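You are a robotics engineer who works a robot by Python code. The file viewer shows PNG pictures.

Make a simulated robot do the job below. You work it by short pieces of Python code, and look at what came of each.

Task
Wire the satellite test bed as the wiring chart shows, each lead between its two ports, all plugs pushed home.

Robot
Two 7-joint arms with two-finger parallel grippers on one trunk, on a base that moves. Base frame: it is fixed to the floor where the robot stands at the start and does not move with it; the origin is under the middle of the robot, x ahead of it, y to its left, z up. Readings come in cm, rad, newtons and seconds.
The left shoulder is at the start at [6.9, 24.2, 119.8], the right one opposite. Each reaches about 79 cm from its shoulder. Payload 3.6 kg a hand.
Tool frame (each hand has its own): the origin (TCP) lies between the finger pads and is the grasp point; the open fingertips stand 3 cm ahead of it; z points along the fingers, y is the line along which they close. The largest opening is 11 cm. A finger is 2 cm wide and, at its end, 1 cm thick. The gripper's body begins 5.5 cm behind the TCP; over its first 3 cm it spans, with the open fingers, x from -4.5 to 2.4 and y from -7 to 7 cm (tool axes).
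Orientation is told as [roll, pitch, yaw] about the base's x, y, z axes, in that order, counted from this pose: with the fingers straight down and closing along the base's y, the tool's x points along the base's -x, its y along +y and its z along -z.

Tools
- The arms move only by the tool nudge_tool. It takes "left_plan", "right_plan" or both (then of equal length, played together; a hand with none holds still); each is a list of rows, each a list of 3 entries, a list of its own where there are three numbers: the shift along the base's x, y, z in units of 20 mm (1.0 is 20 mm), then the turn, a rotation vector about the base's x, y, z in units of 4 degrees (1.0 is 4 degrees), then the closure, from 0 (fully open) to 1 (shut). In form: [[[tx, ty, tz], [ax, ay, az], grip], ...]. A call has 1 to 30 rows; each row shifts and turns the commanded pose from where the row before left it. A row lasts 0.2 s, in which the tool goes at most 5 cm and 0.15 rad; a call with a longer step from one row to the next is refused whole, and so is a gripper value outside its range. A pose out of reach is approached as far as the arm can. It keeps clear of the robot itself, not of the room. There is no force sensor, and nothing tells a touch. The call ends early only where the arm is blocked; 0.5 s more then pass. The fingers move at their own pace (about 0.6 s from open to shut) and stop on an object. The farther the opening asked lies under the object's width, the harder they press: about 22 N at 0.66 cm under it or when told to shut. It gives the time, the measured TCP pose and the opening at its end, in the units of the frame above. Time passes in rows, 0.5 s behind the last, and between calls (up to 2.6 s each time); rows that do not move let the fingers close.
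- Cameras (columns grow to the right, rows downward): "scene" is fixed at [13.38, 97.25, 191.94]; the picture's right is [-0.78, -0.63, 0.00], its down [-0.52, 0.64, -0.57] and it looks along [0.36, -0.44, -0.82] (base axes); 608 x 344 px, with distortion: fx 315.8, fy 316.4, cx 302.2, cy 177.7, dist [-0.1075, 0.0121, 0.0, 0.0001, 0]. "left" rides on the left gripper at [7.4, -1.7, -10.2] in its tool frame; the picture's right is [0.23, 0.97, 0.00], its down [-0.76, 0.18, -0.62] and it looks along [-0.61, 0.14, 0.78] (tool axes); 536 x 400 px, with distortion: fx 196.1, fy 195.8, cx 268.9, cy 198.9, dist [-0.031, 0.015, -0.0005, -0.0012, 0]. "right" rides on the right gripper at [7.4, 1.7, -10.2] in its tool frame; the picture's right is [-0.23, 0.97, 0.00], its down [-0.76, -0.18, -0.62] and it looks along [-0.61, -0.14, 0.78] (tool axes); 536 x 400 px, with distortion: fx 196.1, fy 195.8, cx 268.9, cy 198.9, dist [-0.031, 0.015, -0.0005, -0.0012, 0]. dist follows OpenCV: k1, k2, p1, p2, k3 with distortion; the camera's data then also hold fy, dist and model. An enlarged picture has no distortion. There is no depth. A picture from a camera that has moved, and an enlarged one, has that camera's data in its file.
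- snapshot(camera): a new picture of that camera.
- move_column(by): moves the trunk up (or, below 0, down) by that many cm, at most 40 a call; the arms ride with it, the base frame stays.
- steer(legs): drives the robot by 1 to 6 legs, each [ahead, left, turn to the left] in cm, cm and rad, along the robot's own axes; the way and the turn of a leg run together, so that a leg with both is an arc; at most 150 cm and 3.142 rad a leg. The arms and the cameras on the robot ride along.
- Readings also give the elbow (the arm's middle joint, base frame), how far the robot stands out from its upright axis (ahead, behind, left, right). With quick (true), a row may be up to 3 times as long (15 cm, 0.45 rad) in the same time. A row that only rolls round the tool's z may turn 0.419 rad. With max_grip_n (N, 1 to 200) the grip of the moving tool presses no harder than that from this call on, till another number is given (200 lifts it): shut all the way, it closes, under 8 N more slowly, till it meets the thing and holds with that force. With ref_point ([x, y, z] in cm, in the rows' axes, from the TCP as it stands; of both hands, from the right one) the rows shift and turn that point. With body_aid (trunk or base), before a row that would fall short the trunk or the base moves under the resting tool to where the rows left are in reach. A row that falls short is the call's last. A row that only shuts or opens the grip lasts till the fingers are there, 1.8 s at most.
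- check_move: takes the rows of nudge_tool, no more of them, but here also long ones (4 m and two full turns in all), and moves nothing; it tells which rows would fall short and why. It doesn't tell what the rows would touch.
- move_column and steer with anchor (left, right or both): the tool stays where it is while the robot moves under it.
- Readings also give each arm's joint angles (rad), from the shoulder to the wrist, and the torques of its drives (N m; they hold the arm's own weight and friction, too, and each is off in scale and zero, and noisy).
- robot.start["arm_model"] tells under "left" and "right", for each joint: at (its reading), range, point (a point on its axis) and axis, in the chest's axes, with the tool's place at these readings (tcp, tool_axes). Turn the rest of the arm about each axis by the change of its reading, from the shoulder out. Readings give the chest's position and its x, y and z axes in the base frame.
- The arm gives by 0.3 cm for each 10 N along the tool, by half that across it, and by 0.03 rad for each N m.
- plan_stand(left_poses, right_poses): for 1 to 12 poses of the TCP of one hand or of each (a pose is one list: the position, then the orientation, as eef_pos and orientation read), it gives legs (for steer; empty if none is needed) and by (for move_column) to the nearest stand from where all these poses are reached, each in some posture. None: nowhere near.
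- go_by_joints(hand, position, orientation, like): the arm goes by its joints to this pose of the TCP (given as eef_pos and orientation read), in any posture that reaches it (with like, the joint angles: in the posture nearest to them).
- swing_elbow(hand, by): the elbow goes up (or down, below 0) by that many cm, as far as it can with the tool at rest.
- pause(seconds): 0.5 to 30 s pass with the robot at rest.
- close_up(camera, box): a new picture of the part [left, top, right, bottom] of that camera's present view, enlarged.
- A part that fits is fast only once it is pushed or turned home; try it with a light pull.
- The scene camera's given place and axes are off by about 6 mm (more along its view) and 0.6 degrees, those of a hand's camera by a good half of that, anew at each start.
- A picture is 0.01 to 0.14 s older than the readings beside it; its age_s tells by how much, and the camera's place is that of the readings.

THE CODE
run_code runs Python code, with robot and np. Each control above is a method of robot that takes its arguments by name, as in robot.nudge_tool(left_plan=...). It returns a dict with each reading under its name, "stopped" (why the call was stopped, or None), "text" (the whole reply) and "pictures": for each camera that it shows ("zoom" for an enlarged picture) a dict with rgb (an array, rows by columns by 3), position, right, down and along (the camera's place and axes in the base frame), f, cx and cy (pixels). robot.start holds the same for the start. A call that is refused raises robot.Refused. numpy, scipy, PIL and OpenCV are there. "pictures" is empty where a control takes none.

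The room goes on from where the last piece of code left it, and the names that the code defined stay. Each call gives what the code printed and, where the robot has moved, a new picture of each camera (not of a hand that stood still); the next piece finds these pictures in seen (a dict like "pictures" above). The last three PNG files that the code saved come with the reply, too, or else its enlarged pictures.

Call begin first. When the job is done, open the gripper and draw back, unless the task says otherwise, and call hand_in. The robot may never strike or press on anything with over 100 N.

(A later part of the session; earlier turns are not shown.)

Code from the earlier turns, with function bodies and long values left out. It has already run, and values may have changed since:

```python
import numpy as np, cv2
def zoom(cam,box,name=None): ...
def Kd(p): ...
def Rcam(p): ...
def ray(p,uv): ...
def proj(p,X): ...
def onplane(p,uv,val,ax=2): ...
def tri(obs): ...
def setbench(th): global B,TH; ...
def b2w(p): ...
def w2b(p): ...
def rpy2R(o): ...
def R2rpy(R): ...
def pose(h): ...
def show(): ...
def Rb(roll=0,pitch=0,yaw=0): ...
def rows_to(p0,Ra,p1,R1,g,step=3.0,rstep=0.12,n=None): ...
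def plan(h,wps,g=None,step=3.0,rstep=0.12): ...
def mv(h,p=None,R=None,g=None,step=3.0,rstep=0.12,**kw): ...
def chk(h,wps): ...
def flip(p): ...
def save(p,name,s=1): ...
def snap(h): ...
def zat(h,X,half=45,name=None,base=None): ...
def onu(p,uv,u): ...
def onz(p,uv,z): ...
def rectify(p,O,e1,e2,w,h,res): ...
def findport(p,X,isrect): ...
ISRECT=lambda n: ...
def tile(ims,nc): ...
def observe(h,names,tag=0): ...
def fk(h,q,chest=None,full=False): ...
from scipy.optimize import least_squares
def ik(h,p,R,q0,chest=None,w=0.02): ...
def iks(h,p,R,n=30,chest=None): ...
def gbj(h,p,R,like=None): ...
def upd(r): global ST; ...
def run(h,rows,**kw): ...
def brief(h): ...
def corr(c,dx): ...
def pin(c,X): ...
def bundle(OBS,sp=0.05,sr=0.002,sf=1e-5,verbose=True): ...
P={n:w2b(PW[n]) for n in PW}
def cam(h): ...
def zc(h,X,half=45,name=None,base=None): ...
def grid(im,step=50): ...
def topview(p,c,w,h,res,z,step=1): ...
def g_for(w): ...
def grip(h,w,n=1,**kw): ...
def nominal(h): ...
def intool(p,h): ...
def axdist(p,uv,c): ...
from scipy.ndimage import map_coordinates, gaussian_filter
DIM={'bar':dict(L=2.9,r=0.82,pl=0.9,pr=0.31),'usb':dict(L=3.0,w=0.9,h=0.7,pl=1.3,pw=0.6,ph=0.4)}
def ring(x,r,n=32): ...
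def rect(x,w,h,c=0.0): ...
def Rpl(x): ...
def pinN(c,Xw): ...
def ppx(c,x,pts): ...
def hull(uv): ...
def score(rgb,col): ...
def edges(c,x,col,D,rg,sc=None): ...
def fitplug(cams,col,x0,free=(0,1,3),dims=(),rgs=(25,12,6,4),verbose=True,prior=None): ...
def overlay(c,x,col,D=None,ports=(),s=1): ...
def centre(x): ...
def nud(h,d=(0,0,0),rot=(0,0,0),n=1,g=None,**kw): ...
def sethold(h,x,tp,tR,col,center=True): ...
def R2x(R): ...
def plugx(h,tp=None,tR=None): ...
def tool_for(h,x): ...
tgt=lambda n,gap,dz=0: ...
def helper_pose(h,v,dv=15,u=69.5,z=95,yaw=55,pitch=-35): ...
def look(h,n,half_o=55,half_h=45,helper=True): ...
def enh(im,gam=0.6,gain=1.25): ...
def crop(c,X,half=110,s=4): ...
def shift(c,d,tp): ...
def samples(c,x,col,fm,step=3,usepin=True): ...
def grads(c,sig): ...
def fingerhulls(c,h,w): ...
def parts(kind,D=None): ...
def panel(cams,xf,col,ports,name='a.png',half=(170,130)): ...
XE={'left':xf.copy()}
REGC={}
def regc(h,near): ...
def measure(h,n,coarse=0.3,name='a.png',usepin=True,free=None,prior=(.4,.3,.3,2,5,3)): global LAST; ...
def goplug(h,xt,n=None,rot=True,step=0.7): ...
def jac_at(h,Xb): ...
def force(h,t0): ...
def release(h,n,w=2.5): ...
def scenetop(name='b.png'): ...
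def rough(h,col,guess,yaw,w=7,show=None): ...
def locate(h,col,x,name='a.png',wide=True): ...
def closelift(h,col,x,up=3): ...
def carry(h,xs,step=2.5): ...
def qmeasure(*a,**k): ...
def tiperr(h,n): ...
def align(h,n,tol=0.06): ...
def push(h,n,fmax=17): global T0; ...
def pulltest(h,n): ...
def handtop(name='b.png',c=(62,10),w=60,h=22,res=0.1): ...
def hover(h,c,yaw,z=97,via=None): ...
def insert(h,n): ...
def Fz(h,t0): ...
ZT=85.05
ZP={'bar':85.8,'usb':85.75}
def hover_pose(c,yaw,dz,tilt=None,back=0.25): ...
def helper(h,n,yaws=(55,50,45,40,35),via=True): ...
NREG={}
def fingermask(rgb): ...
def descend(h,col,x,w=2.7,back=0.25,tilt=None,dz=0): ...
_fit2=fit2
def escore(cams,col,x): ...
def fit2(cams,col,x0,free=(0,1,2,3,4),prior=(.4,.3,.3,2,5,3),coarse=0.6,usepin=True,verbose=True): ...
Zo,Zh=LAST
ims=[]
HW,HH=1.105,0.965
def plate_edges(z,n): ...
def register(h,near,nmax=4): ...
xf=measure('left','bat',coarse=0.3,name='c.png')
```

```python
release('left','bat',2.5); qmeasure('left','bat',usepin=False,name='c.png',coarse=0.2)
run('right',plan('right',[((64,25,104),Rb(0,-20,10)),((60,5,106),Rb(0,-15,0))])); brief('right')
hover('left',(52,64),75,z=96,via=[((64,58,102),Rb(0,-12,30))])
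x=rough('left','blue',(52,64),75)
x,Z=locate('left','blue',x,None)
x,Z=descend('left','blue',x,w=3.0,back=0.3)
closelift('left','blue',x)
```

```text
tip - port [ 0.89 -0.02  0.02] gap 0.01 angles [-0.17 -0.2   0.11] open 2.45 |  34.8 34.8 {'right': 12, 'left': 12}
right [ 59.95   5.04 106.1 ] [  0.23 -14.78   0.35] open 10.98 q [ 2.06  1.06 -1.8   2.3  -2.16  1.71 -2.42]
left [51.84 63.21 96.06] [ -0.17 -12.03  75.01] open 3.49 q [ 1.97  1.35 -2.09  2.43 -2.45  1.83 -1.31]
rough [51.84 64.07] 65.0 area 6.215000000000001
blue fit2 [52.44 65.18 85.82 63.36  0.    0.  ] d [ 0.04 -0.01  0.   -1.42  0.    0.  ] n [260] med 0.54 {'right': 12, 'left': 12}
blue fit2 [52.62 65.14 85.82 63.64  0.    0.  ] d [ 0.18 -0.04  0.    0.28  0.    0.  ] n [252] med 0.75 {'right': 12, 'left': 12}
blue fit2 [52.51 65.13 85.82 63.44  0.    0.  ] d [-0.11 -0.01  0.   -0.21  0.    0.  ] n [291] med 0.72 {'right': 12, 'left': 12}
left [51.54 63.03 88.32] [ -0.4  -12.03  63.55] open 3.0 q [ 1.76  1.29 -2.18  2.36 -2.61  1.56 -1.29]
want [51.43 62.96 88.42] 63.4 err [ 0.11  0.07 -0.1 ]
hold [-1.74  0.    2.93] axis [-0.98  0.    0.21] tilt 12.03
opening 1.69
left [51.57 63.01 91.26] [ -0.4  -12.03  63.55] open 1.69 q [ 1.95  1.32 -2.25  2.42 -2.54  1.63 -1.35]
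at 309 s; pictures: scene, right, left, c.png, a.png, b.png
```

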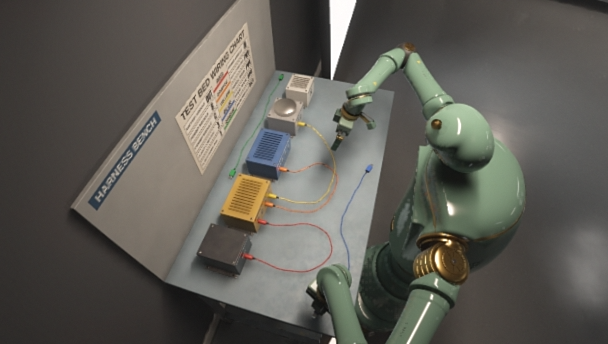

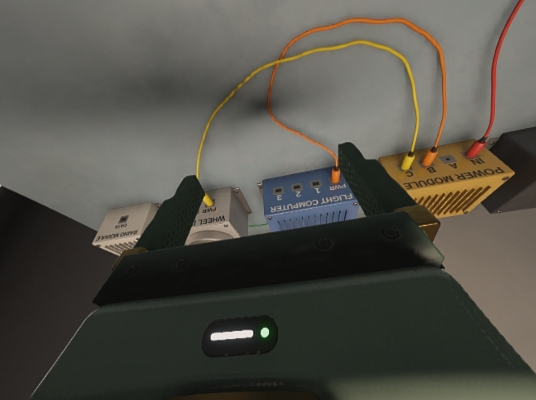

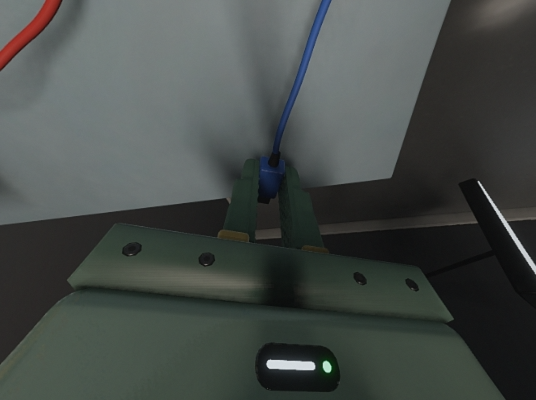

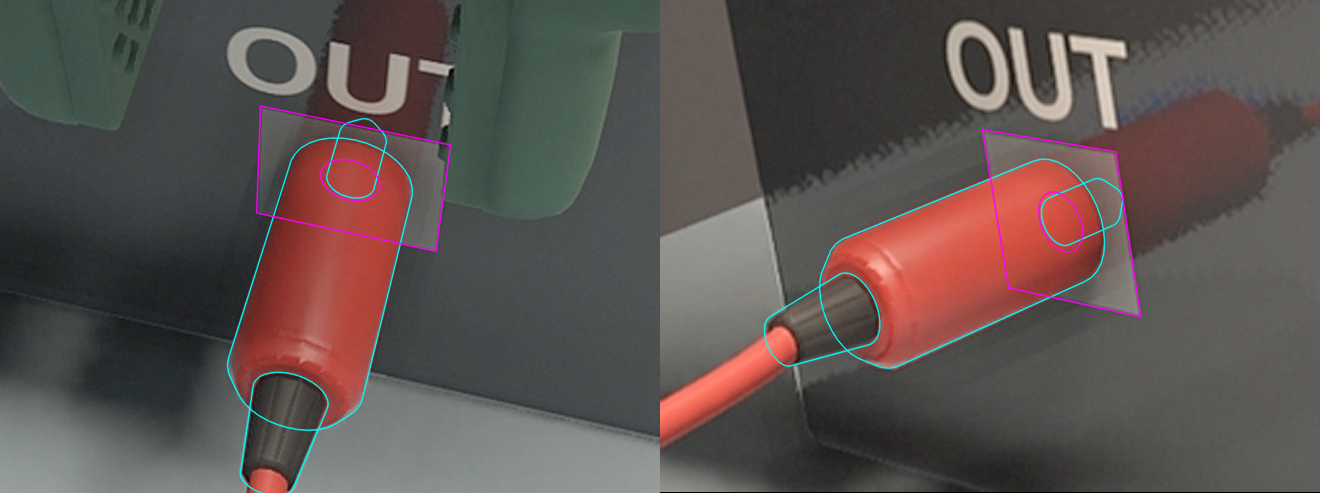

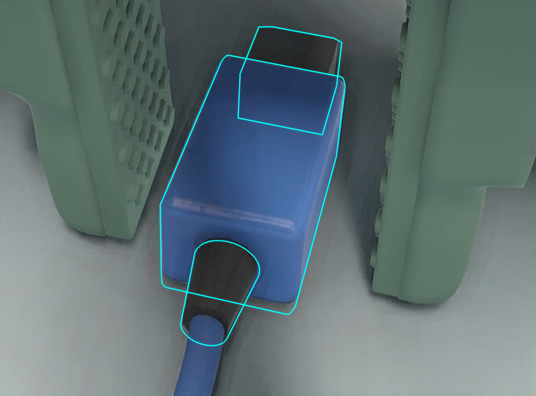

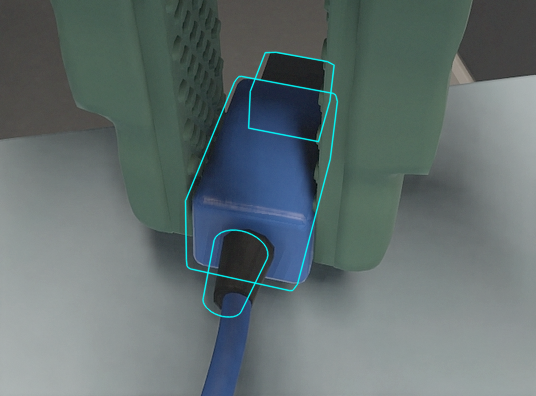

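```python
carry('left',[[56,62,97,50,0,0],[64,50,108,10,0,0],[67,41,110,0,0,0]])
r=upd(robot.steer(legs=[[0,-33,0]])); show()
carry('left',[[72,4,100,0,0,0],tgt('fc3',3.5,0.5)])
scenetop('b.png')
helper('right','fc3')
XE['left']=plugx('left')
DIM['usb'].update(h=0.7)
xf=measure('left','fc3',coarse=0.6,name='c.png')
```

```text
left [ 64.69  40.83 112.48] [  0.   -11.8    0.24] open 1.69 q [ 2.21  0.58 -1.81  1.93 -1.88  1.7  -2.34]
plug [ 66.99  40.84 109.97   0.24  -0.23   0.  ]
left uvz [ 64.75   6.75 112.69] rpy(b) deg [ -0.11 -11.8   -0.05] open 1.69 elbow [ 50.26  33.68 132.81] q [ 2.21  0.58 -1.81  1.93 -1.88  1.7  -2.34]
right uvz [ 59.78 -29.05 106.09] rpy(b) deg [  0.06 -14.78   0.01] open 10.98 elbow [ 42.   -55.29 125.32] q [ 2.03  1.06 -1.78  2.3  -2.17  1.72 -2.43]
t 314.7 base [18.85 -5.01] -0.62 chest [ 23.43  -4.95 120.4 ] trunk [-31.8, 44.6] out [49.2, 31.0, 45.5, 56.4]
left [75.11  3.81 91.99] [  0.23 -11.97  -0.05] open 1.69 q [ 1.75  0.33 -1.95  1.44 -2.06  1.33 -2.34]
plug [77.42  3.82 89.49  0.   -0.06  0.22]
right [ 69.58 -11.06  94.89] [ -0.11 -35.24  54.96] open 10.98 q [ 1.64  0.64 -1.81  1.88 -2.19  0.87 -2.93]
 reg left ['fc3v', 'fc3z', 'fc3z', 'fc1v', 'fc1v', 'fc1z', 'fc1z', 'fcPv', 'fcPv', 'fcPz', 'wdPv', 'wdPv', 'wdPz'] [-0.14 -0.06  0.14] res [-0.2  0.4 -0.5  0.3 -0.2  0.1 -0.3  0.1 -0.2  0.5  0.4  0.3 -0.4]
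 reg right ['fc3v', 'fc3v', 'fc3z', 'fc3z', 'fc2v', 'fc2z', 'wdPv', 'wdPv', 'wdDv', 'wdDv', 'wdDz', 'wdDz'] [-0.15  0.05  0.02] res [ 0.2 -0.6  0.6 -0.3 27.1  9.3 -0.  -0.3  0.5  0.3 -0.5 -0.8]
blue fit2 [77.32  3.74 89.57  0.33  0.16  0.47] d [-0.1  -0.09  0.03  0.35  0.1   0.36]  n  32.8 32.5 {'right': 10, 'left': 13}
 tip - port [-2.16  0.01  0.48] gap 3.51 angles [0.33 0.16 0.47] open 1.69
at 320 s; pictures: scene, right, left, b.png, c.png
```

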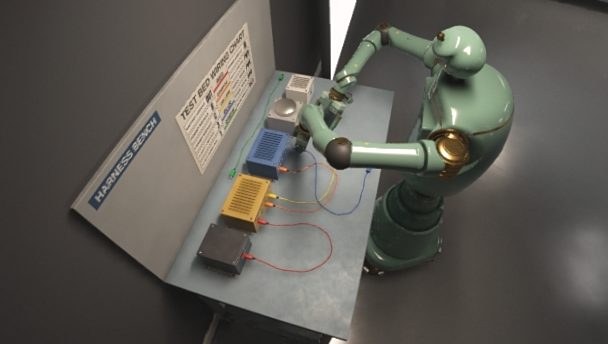

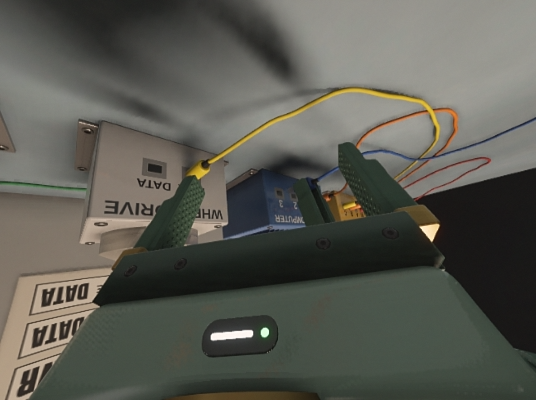

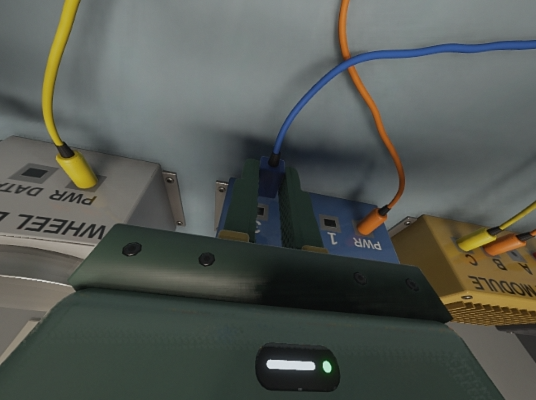

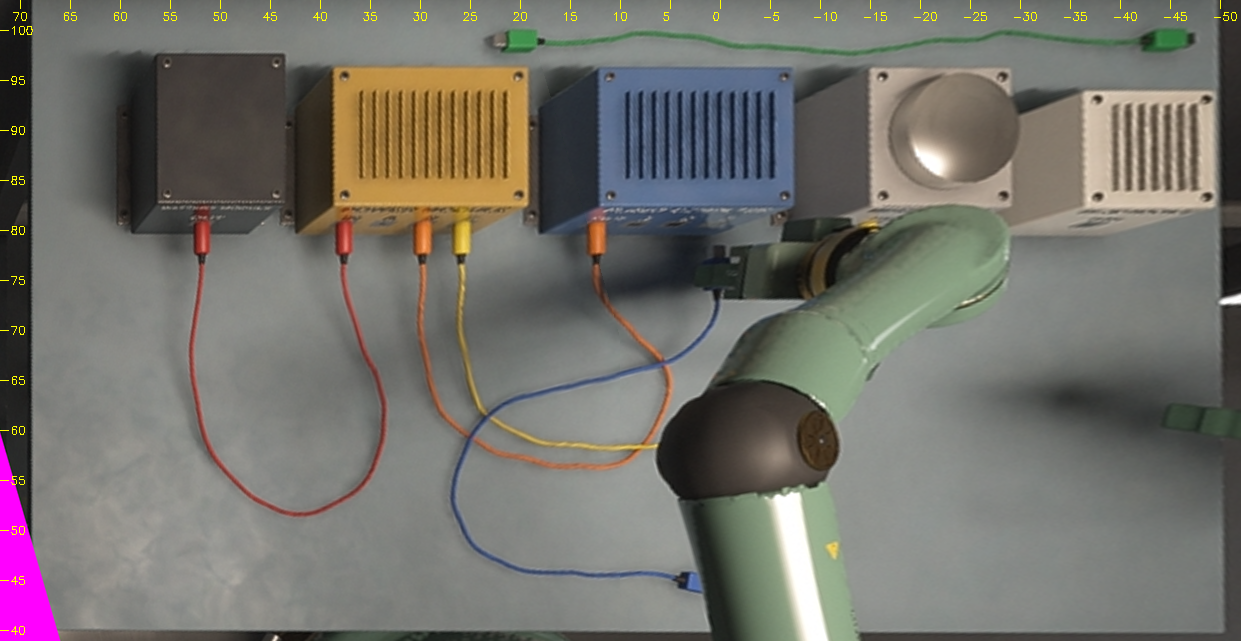

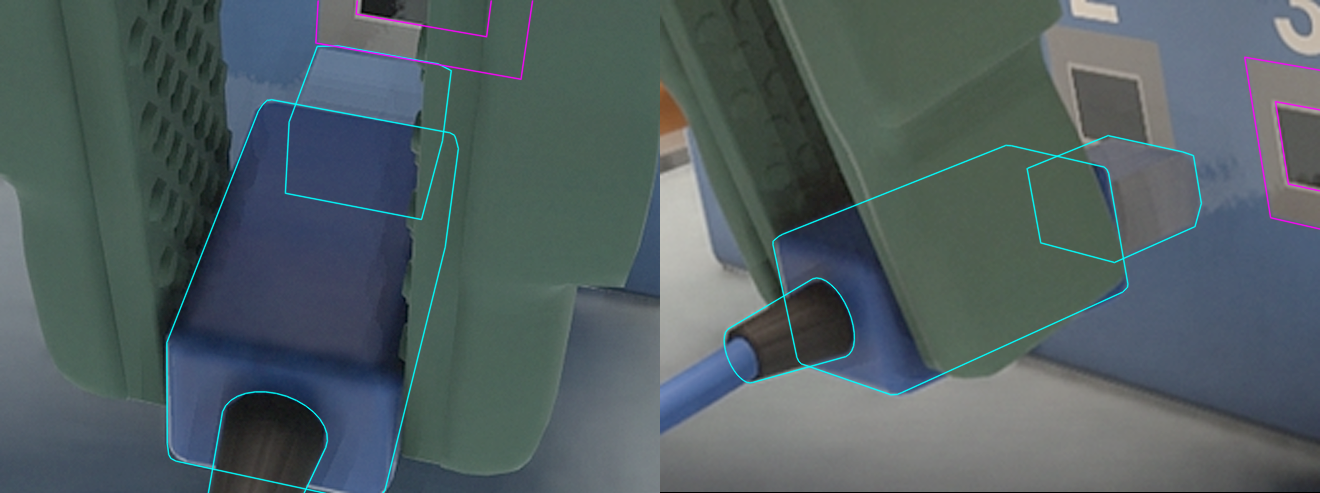

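```python
ok=insert('left','fc3')
```

```text
tip - port [-0.31  0.   -0.14] gap 1.66 angles [ 0.46 -0.46 -0.05] open 1.73 |  32.4 32.4 {'right': 8, 'left': 11}
 tip - port [-0.26 -0.01  0.12] gap 1.61 angles [ 0.72 -0.23 -1.12] open 1.73 |  31.8 31.6 {'right': 9, 'left': 10}
 tip - port [-0.32  0.07 -0.07] gap 1.67 angles [ 0.76 -0.3  -1.3 ] open 1.73 |  31.6 31.5 {'right': 9, 'left': 12}
 tip - port [-0.27  0.02 -0.01] gap 1.62 angles [ 0.2  -0.13  0.44] open 1.73 |  31.4 31.3 {'right': 8, 'left': 10}
aligned True
F 1.7  tip - port [0.35 0.02 0.02] gap 1.0 angles [0.04 0.59 0.22] open 1.73 |  31.2 31.1 {'right': 8, 'left': 6}
F 4.1  tip - port [ 0.69 -0.02  0.06] gap 0.66 angles [0.07 0.7  0.26] open 1.73 |  31.3 31.3 {'right': 6, 'left': 11}
F 8.6  tip - port [ 0.94 -0.06  0.18] gap 0.41 angles [0.12 0.29 0.7 ] open 1.73 |  30.7 30.4 {'right': 6, 'left': 13}
F 13.1  tip - port [ 1.33 -0.    0.05] gap 0.02 angles [0.27 0.2  0.88] open 1.73 |  31.4 31.3 {'right': 8, 'left': 12}
F 16.2  tip - port [1.34 0.   0.03] gap 0.01 angles [ 0.35 -0.14  1.04] open 1.73 |  31.3 31.3 {'right': 9, 'left': 13}
home True
pull F -2.6  tip - port [ 1.32 -0.01  0.06] gap 0.03 angles [0.28 0.98 0.96] open 1.73 |  31.2 31.2 {'right': 11, 'left': 13}
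holds True
at 329 s; pictures: scene, left, a.png
```

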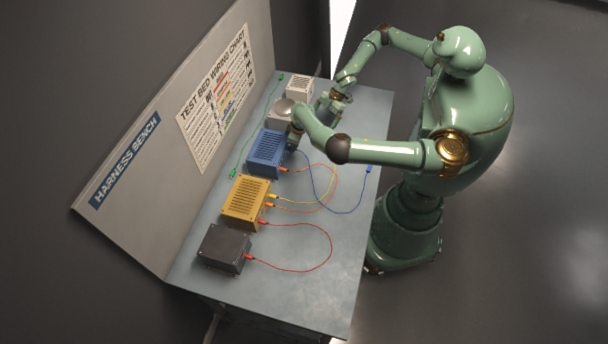

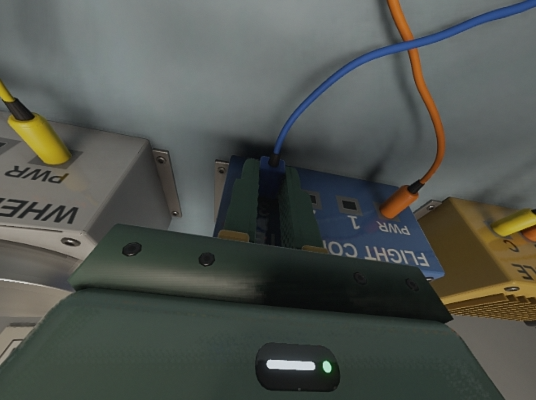

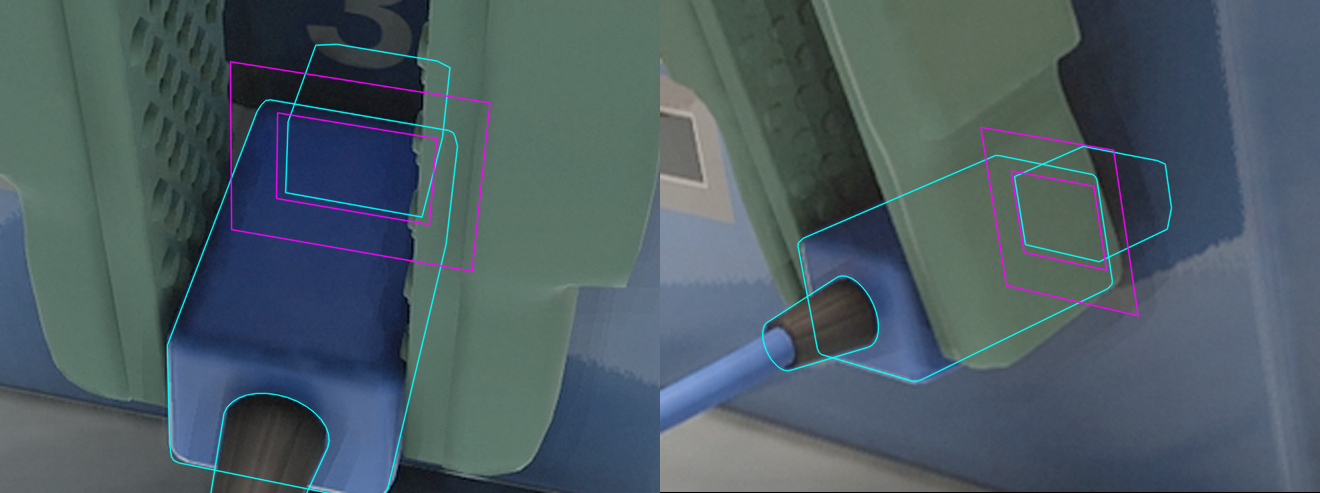

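```python
release('left','fc3',2.8); qmeasure('left','fc3',usepin=False,name='c.png',coarse=0.2)
mv('left',(64,26,106),Rb(0,-15,0))
p,R=hover_pose((46,2.5),-97,0)
chk('right',[((60,-12,102),Rb(0,-15,0)),((52,-4,99),Rb(0,-12,-70)),(p+[0,0,7],R),(p,R)])
```

```text
tip - port [ 1.35 -0.03  0.06] gap -0.0 angles [-0.42  1.61  0.45] open 2.8 |  37.7 37.3 {'right': 10, 'left': 11}
right 22 every row is in reach
at 334 s; pictures: scene, left, c.png
```

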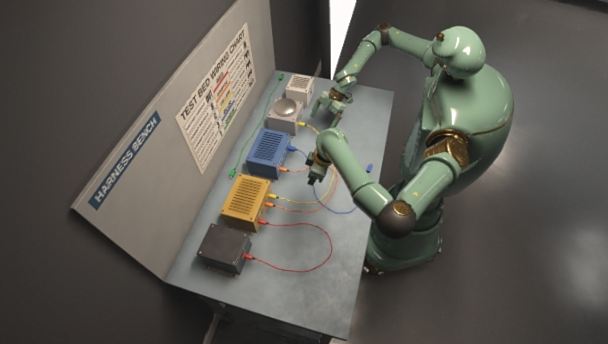

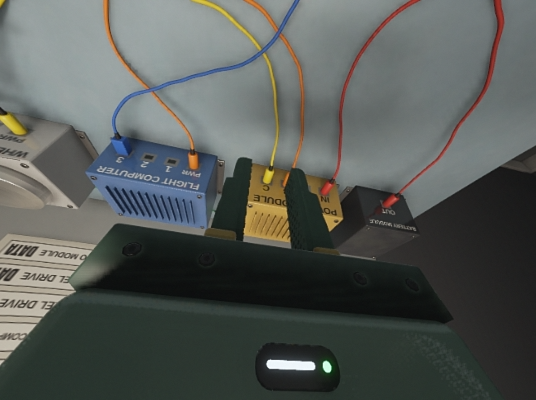

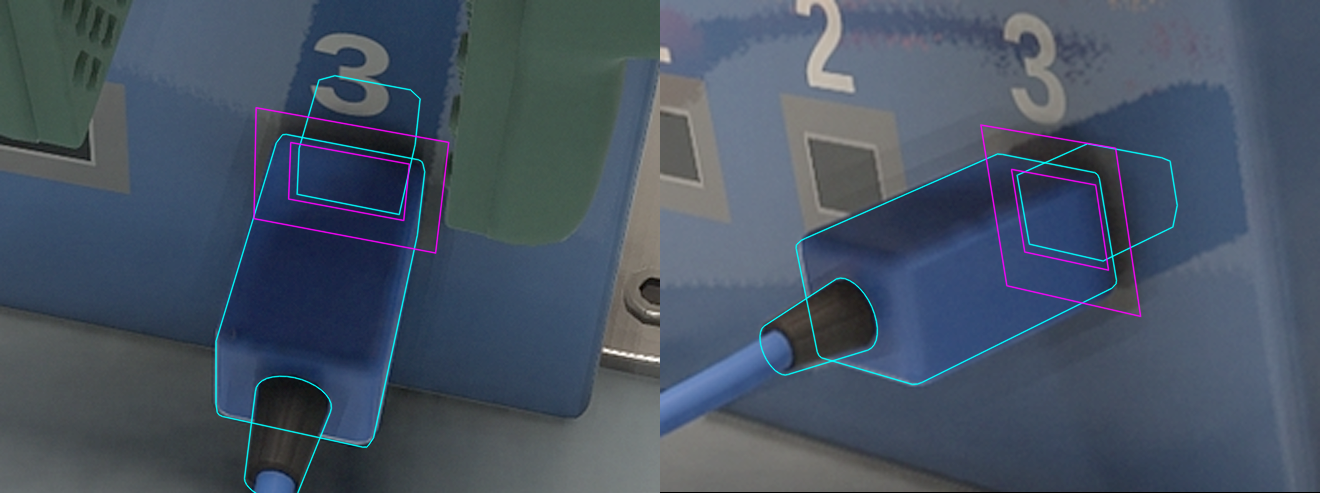

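```python
mv('right',(64,-14,102),Rb(0,-15,0))
r=upd(robot.steer(legs=[[-6,0,0]]))
hover('right',(46,2.5),-97,z=96,via=[((52,-4,99),Rb(0,-12,-70))])
ZP['usb']=85.76
x=rough('right','blue',(46,2.5),-97)
x,Z=locate('right','blue',x,'c.png')
x,Z=descend('right','blue',x,w=3.0,back=0.35)
closelift('right','blue',x)
```

```text
right [46.25  3.43 95.81] [ -0.06 -12.09 -96.93] open 3.5 q [ 1.55 -0.16 -1.61  1.6  -2.43  2.19 -0.45]
rough [45.59  2.62] -98.8 area 5.317500000000001
blue fit2 [  45.36    1.27   85.76 -101.15    0.      0.  ] d [-0.05  0.02  0.   -1.9   0.    0.  ] n [234] med 0.82 {'right': 10, 'left': 11}
blue fit2 [  45.41    1.18   85.76 -101.03    0.      0.  ] d [ 0.04 -0.08  0.    0.12  0.    0.  ] n [228] med 1.0 {'right': 10, 'left': 11}
blue fit2 [  45.45    1.17   85.76 -100.91    0.      0.  ] d [ 0.05 -0.01  0.    0.12  0.    0.  ] n [251] med 0.93 {'right': 10, 'left': 11}
right [45.79  3.61 88.29] [  -0.17  -11.69 -101.06] open 3.0 q [ 1.4  -0.17 -1.72  1.53 -2.47  2.03 -0.33]
want [45.92  3.6  88.42] -100.9 err [-0.14  0.01 -0.13]
hold [-1.9   0.    2.98] axis [-0.98  0.    0.2 ] tilt 11.69
opening 1.71
right [46.    3.49 91.3 ] [  -0.17  -11.69 -100.94] open 1.71 q [ 1.47 -0.16 -1.69  1.57 -2.43  2.08 -0.33]
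at 345 s; pictures: scene, right, left, c.png, a.png, b.png
```

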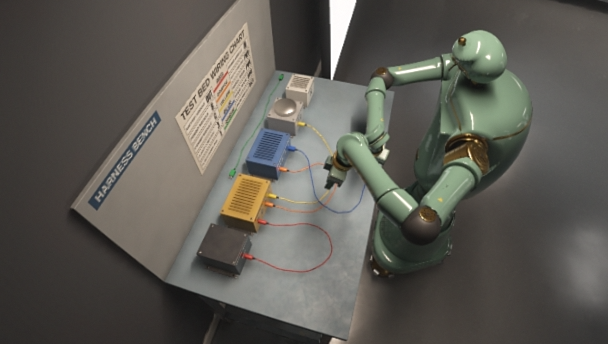

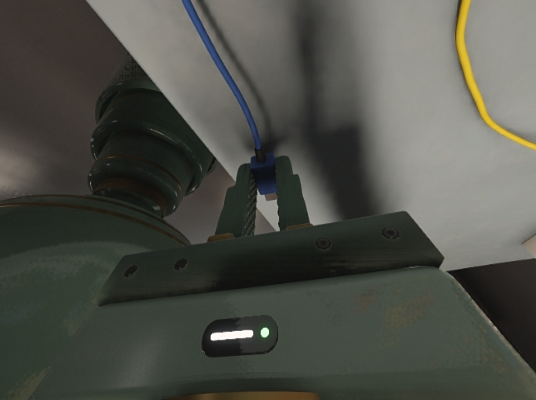

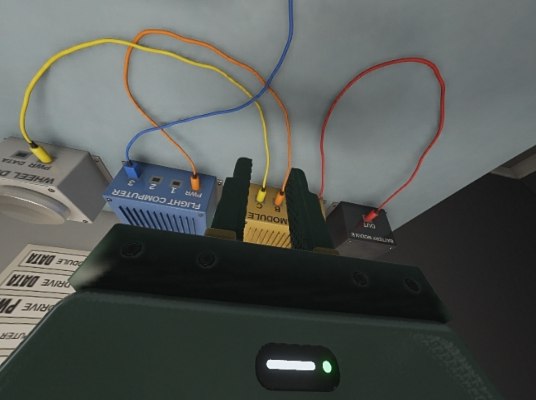

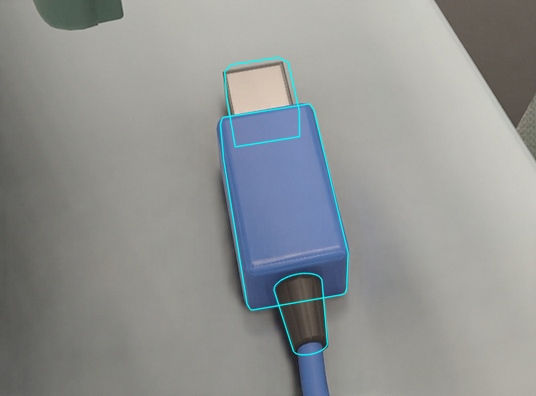

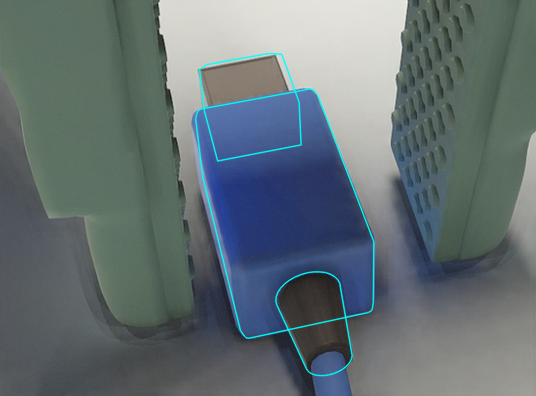

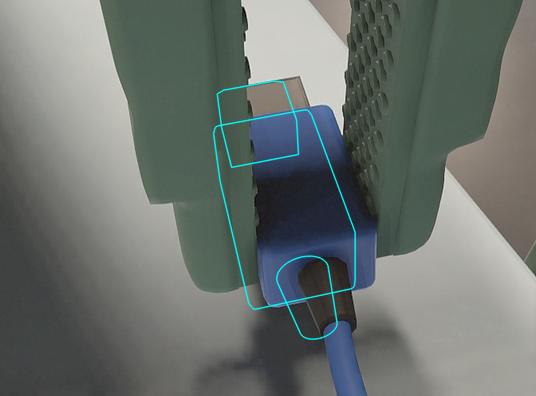

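```python
carry('right',[[50,-2,96,-80,0,0],[60,-12,101,-10,0,0]])
r=upd(robot.steer(legs=[[6,0,0]]))
carry('right',[[74,-15.5,96,0,0,0],tgt('wdD',3.5,0.5)])
helper('left','wdD')
XE['right']=plugx('right')
xf=measure('right','wdD',coarse=0.6,name='c.png')
```

```text
right [ 57.6  -11.72 103.57] [  0.11 -11.86 -10.13] open 1.71 q [ 1.92  0.41 -1.75  1.94 -2.15  1.72 -1.97]
plug [ 60.03 -12.15 101.05 -10.11   0.17   0.11]
right [ 75.01 -15.15  92.11] [  0.06 -11.8    0.13] open 1.71 q [ 1.69  0.37 -1.86  1.44 -2.14  1.4  -2.41]
plug [ 77.48 -15.14  89.59   0.14   0.12   0.06]
left [69.4   0.16 95.08] [ -0.06 -35.18 -54.71] open 10.97 q [ 1.74  0.6  -1.93  1.88 -2.16  0.79 -2.83]
 reg right ['wdDv', 'wdDz', 'wdDz', 'wdPv', 'wdPz', 'radv', 'radv', 'radz', 'radz'] [-0.08 -0.04  0.06] res [ 0.   0.  -0.3 -0.2 17.2  0.3  0.   0.2 -0. ]
 reg left ['wdDv', 'wdDv', 'wdDz', 'wdPv', 'wdPv', 'wdPz', 'radv', 'radz', 'radz', 'fc3z'] [-0.06  0.03  0.15] res [-0.1 -0.4 -0.   0.1  0.2  0.1  3.4 -0.2 -0.1 -0.1]
blue fit2 [ 77.19 -15.17  89.79  -0.5    1.46  -0.42] d [-0.36 -0.01  0.33 -0.63  1.46 -0.48]  n  32.3 32.2 {'right': 8, 'left': 9}
 tip - port [-2.29 -0.18  0.69] gap 3.64 angles [-0.5   1.46 -0.42] open 1.71
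at 356 s; pictures: scene, right, left, c.png
```

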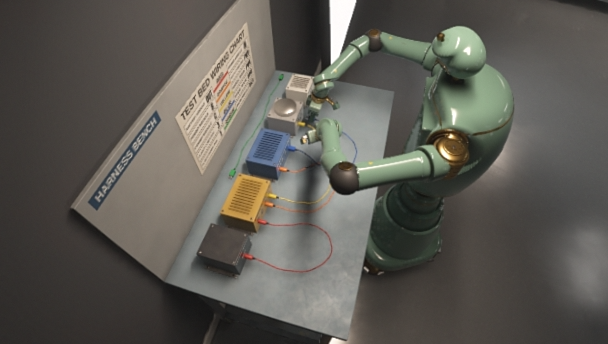

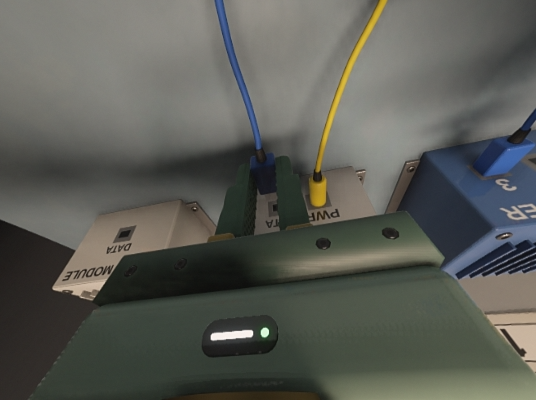

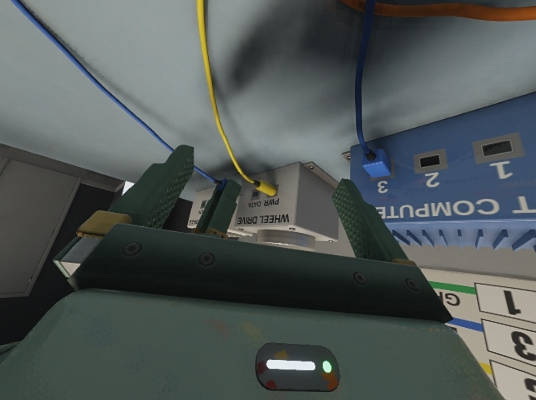

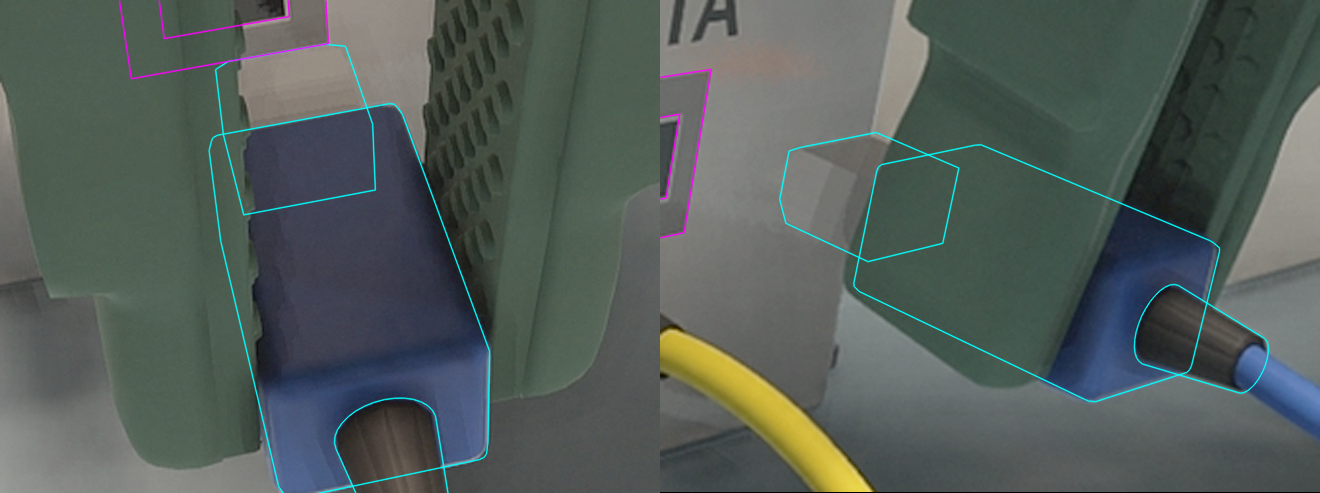

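```python
ok=insert('right','wdD')
```

```text
tip - port [-0.36  0.3  -0.  ] gap 1.71 angles [-0.01 -0.06 -0.01] open 1.71 |  29.1 29.1 {'right': 5, 'left': 10}
 tip - port [-0.17 -0.13 -0.19] gap 1.52 angles [ 0.07 -1.75  0.17] open 1.71 |  29.0 28.8 {'right': 4, 'left': 10}
 tip - port [-0.42  0.04  0.07] gap 1.77 angles [0.27 1.11 0.59] open 1.71 |  32.4 32.3 {'right': 11, 'left': 10}
 tip - port [-0.3  -0.07  0.04] gap 1.65 angles [0.28 1.19 0.68] open 1.71 |  32.2 32.1 {'right': 6, 'left': 11}
 tip - port [-0.27  0.03 -0.02] gap 1.62 angles [0.25 1.13 0.66] open 1.68 |  32.3 32.1 {'right': 7, 'left': 9}
aligned False
at 359 s; pictures: scene, right, a.png
```

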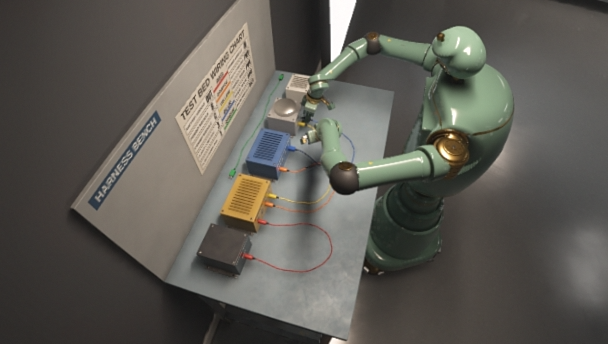

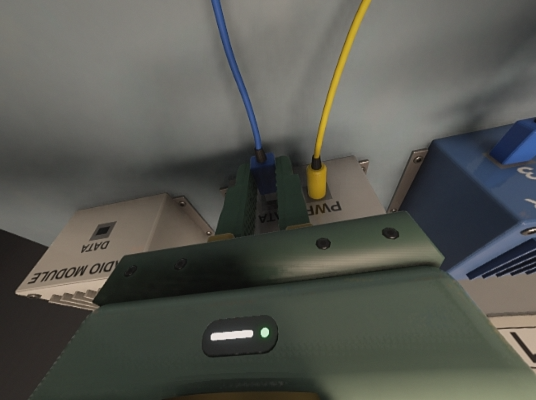

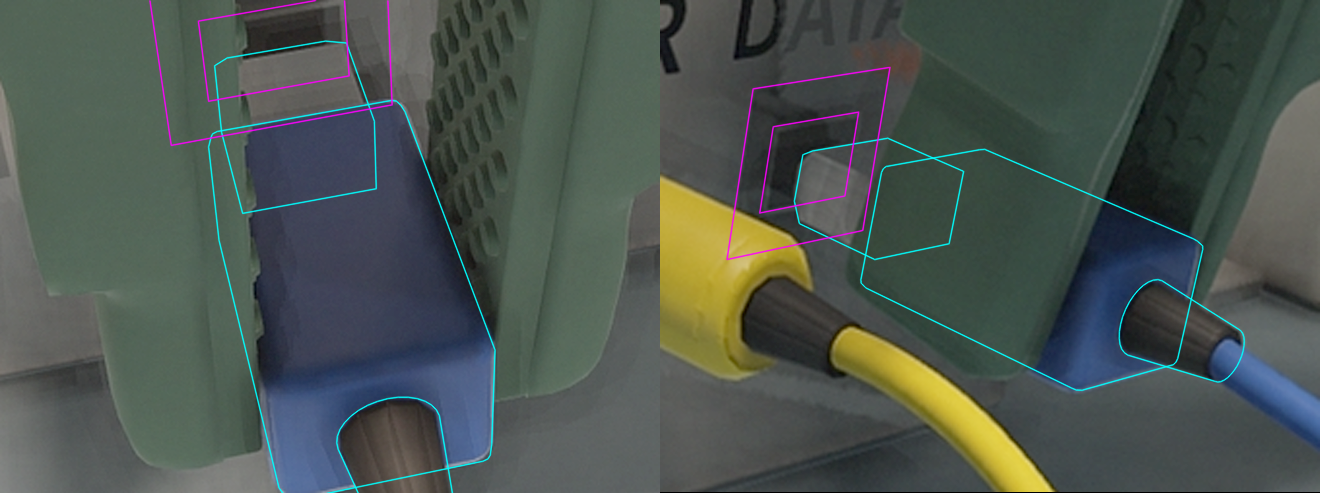

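```python
ok=insert('right','wdD')
```

```text
aligned True
F 2.6  tip - port [ 0.33 -0.02  0.03] gap 1.02 angles [0.11 1.27 0.54] open 1.68 |  32.6 32.6 {'right': 7, 'left': 11}
F 6.3  tip - port [0.73 0.03 0.04] gap 0.62 angles [0.02 1.55 0.43] open 1.68 |  32.4 32.3 {'right': 6, 'left': 11}
F 9.7  tip - port [1.07 0.01 0.08] gap 0.28 angles [0.06 1.64 0.41] open 1.68 |  32.8 32.8 {'right': 5, 'left': 9}
F 12.4  tip - port [1.31 0.01 0.06] gap 0.04 angles [-0.    1.27  0.41] open 1.68 |  32.8 32.8 {'right': 6, 'left': 10}
F 15.4  tip - port [ 1.38  0.11 -0.06] gap -0.03 angles [-0.21 -0.82  0.13] open 1.68 |  29.9 28.0 {'right': 5, 'left': 10}
F 19.2  tip - port [1.32 0.02 0.05] gap 0.03 angles [-0.09  0.37  0.24] open 1.68 |  32.8 32.8 {'right': 6, 'left': 10}
home True
pull F -1.9  tip - port [1.31 0.02 0.05] gap 0.04 angles [0.01 1.55 0.39] open 1.68 |  32.4 32.4 {'right': 5, 'left': 14}
holds True
at 366 s; pictures: scene, right, a.png
```

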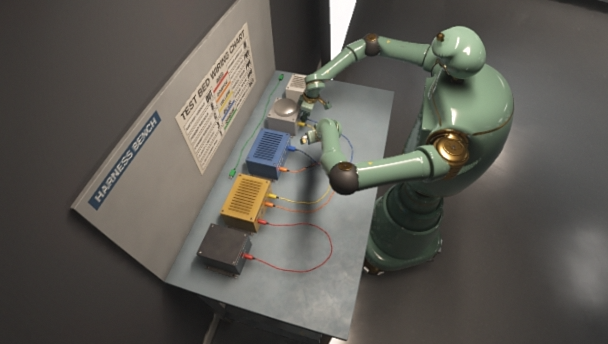

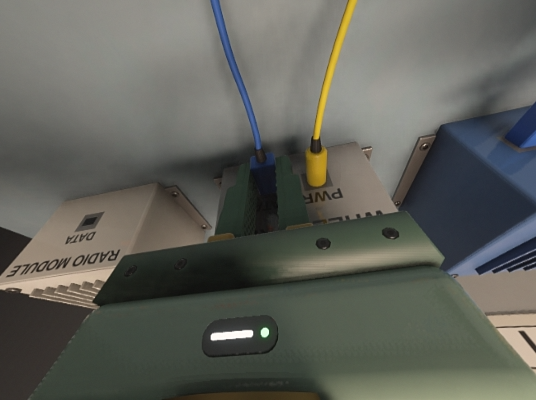

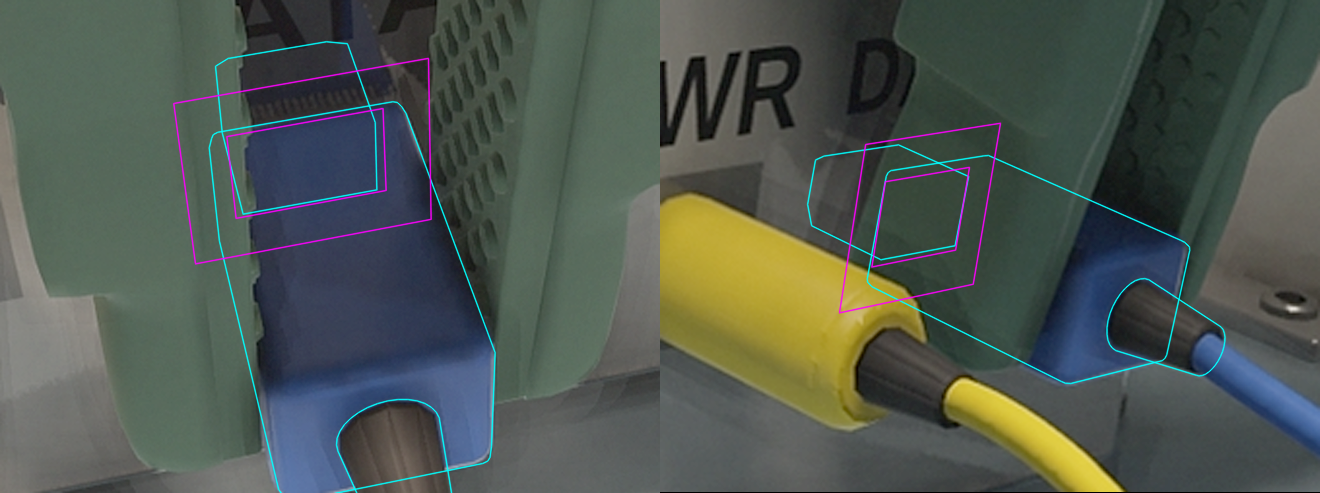

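```python
release('right','wdD',2.5); qmeasure('right','wdD',usepin=False,name='c.png',coarse=0.2)
mv('left',(64,15,108),Rb(0,-15,0))
mv('right',(70,-25,108),Rb(0,-15,0))
chk('right',[((84,-40,114),Rb(0,-20,0))]); chk('left',[((84,18,114),Rb(0,-20,0))])
scenetop('b.png')
```

```text
tip - port [1.32 0.   0.07] gap 0.02 angles [-0.07  2.03 -1.6 ] open 2.48 |  38.4 38.4 {'right': 11, 'left': 11}
right 5 right hand would fall short: row 4, 5 (row 4: joint 7 at its end (1 is at the shoulder); short by 0.9 cm and 0.0 rad; another posture of the arm reaches the last pose; with body_aid the robot looks for a place from which the rows are in reach)
left 5 every row is in reach
at 372 s; pictures: scene, right, left, c.png, b.png
```

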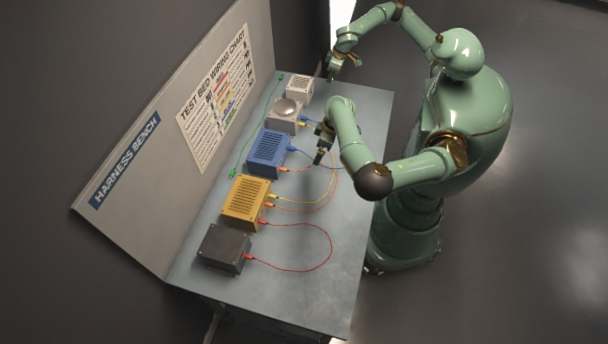

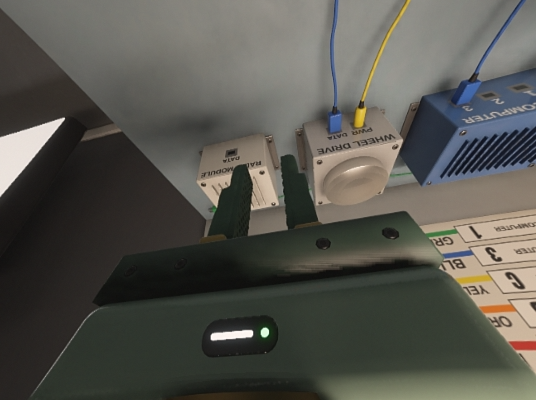

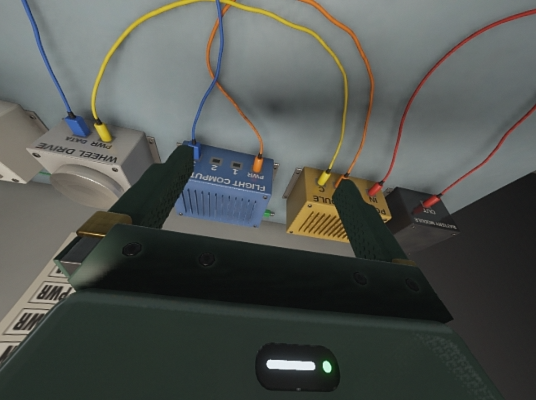

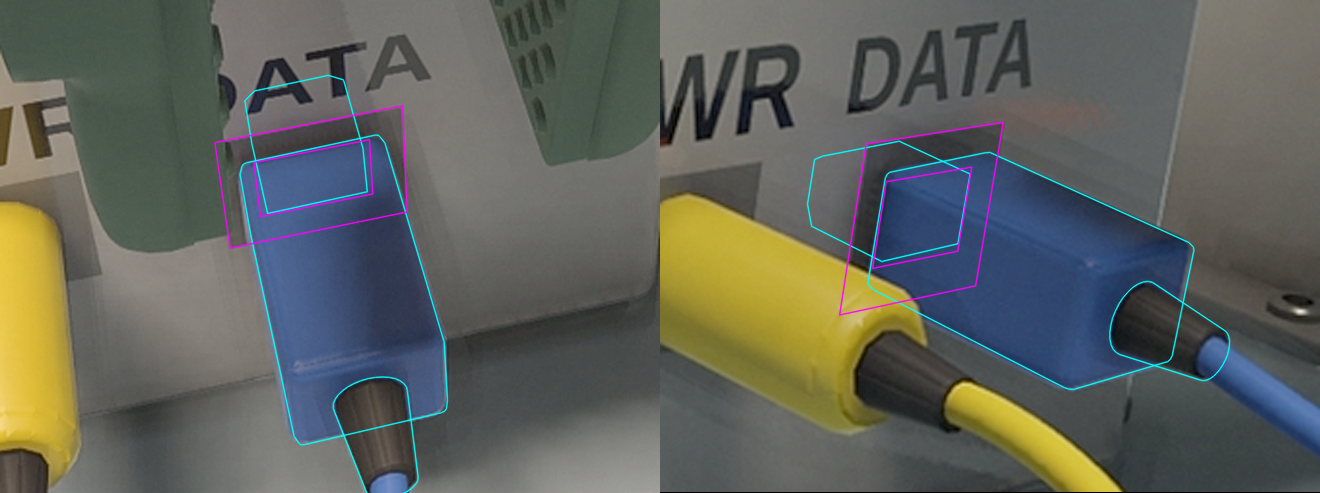

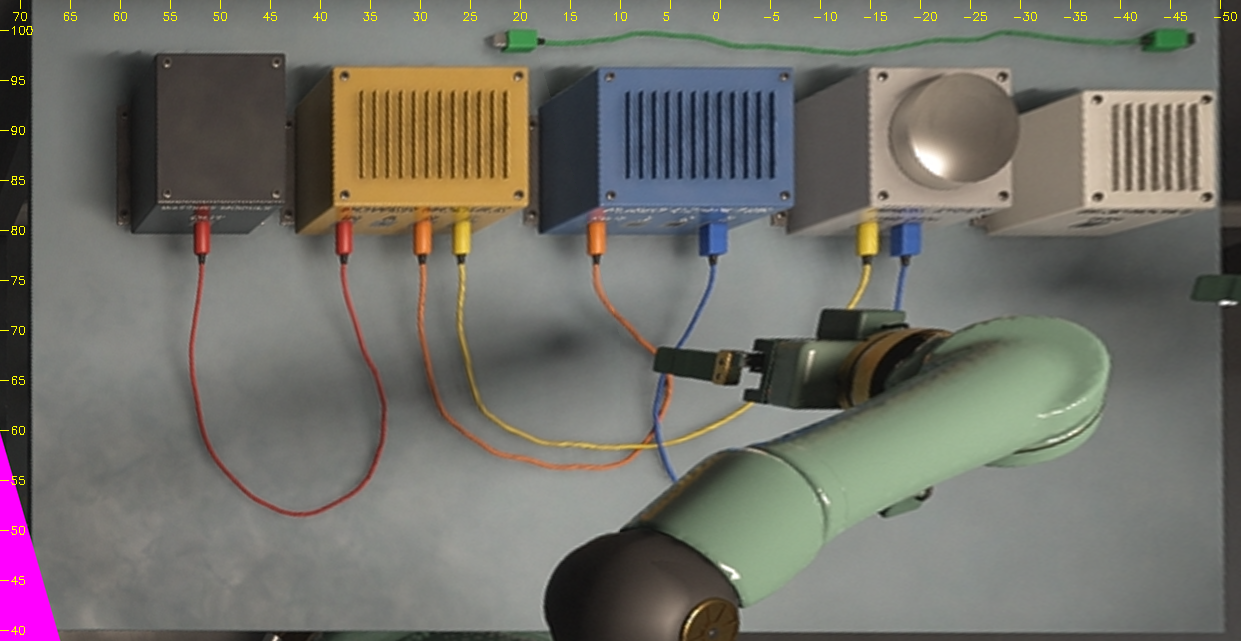

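```python
chk('right',[((84,-38,112),Rb(0,-15,-25))])
mv('right',(84,-38,112),Rb(0,-15,-25),g=0); mv('left',(85,19,112),Rb(0,-15,10),g=0); show()
Lg=cam('left'); Rg=cam('right')
save(grid(cv2.resize(Lg['rgb'],None,fx=2,fy=2,interpolation=cv2.INTER_CUBIC)),'a.png'); save(grid(cv2.resize(Rg['rgb'],None,fx=2,fy=2,interpolation=cv2.INTER_CUBIC)),'b.png')
save(tile([topview(Lg,(95,20),14,12,0.05,ZT,2),topview(Rg,(95,-40),14,12,0.05,ZT,2)],2),'c.png')
```

```text
right 4 every row is in reach
left uvz [ 84.89  19.06 111.71] rpy(b) deg [  0.06 -14.73  10.04] open 10.97 elbow [ 53.36  29.82 129.14] q [ 2.08  0.44 -1.97  1.   -1.81  1.63 -2.93]
right uvz [ 83.87 -38.07 112.27] rpy(b) deg [ -0.06 -15.24 -24.68] open 11.01 elbow [ 51.7  -43.99 128.37] q [ 2.07  0.58 -1.92  1.01 -1.97  1.72 -2.84]
t 376.0 base [18.63 -4.59] -0.39 chest [ 23.67  -5.08 119.84] trunk [-31.2, 45.1] out [69.6, 31.1, 42.5, 46.0]
at 376 s; pictures: scene, right, left, a.png, b.png, c.png
```

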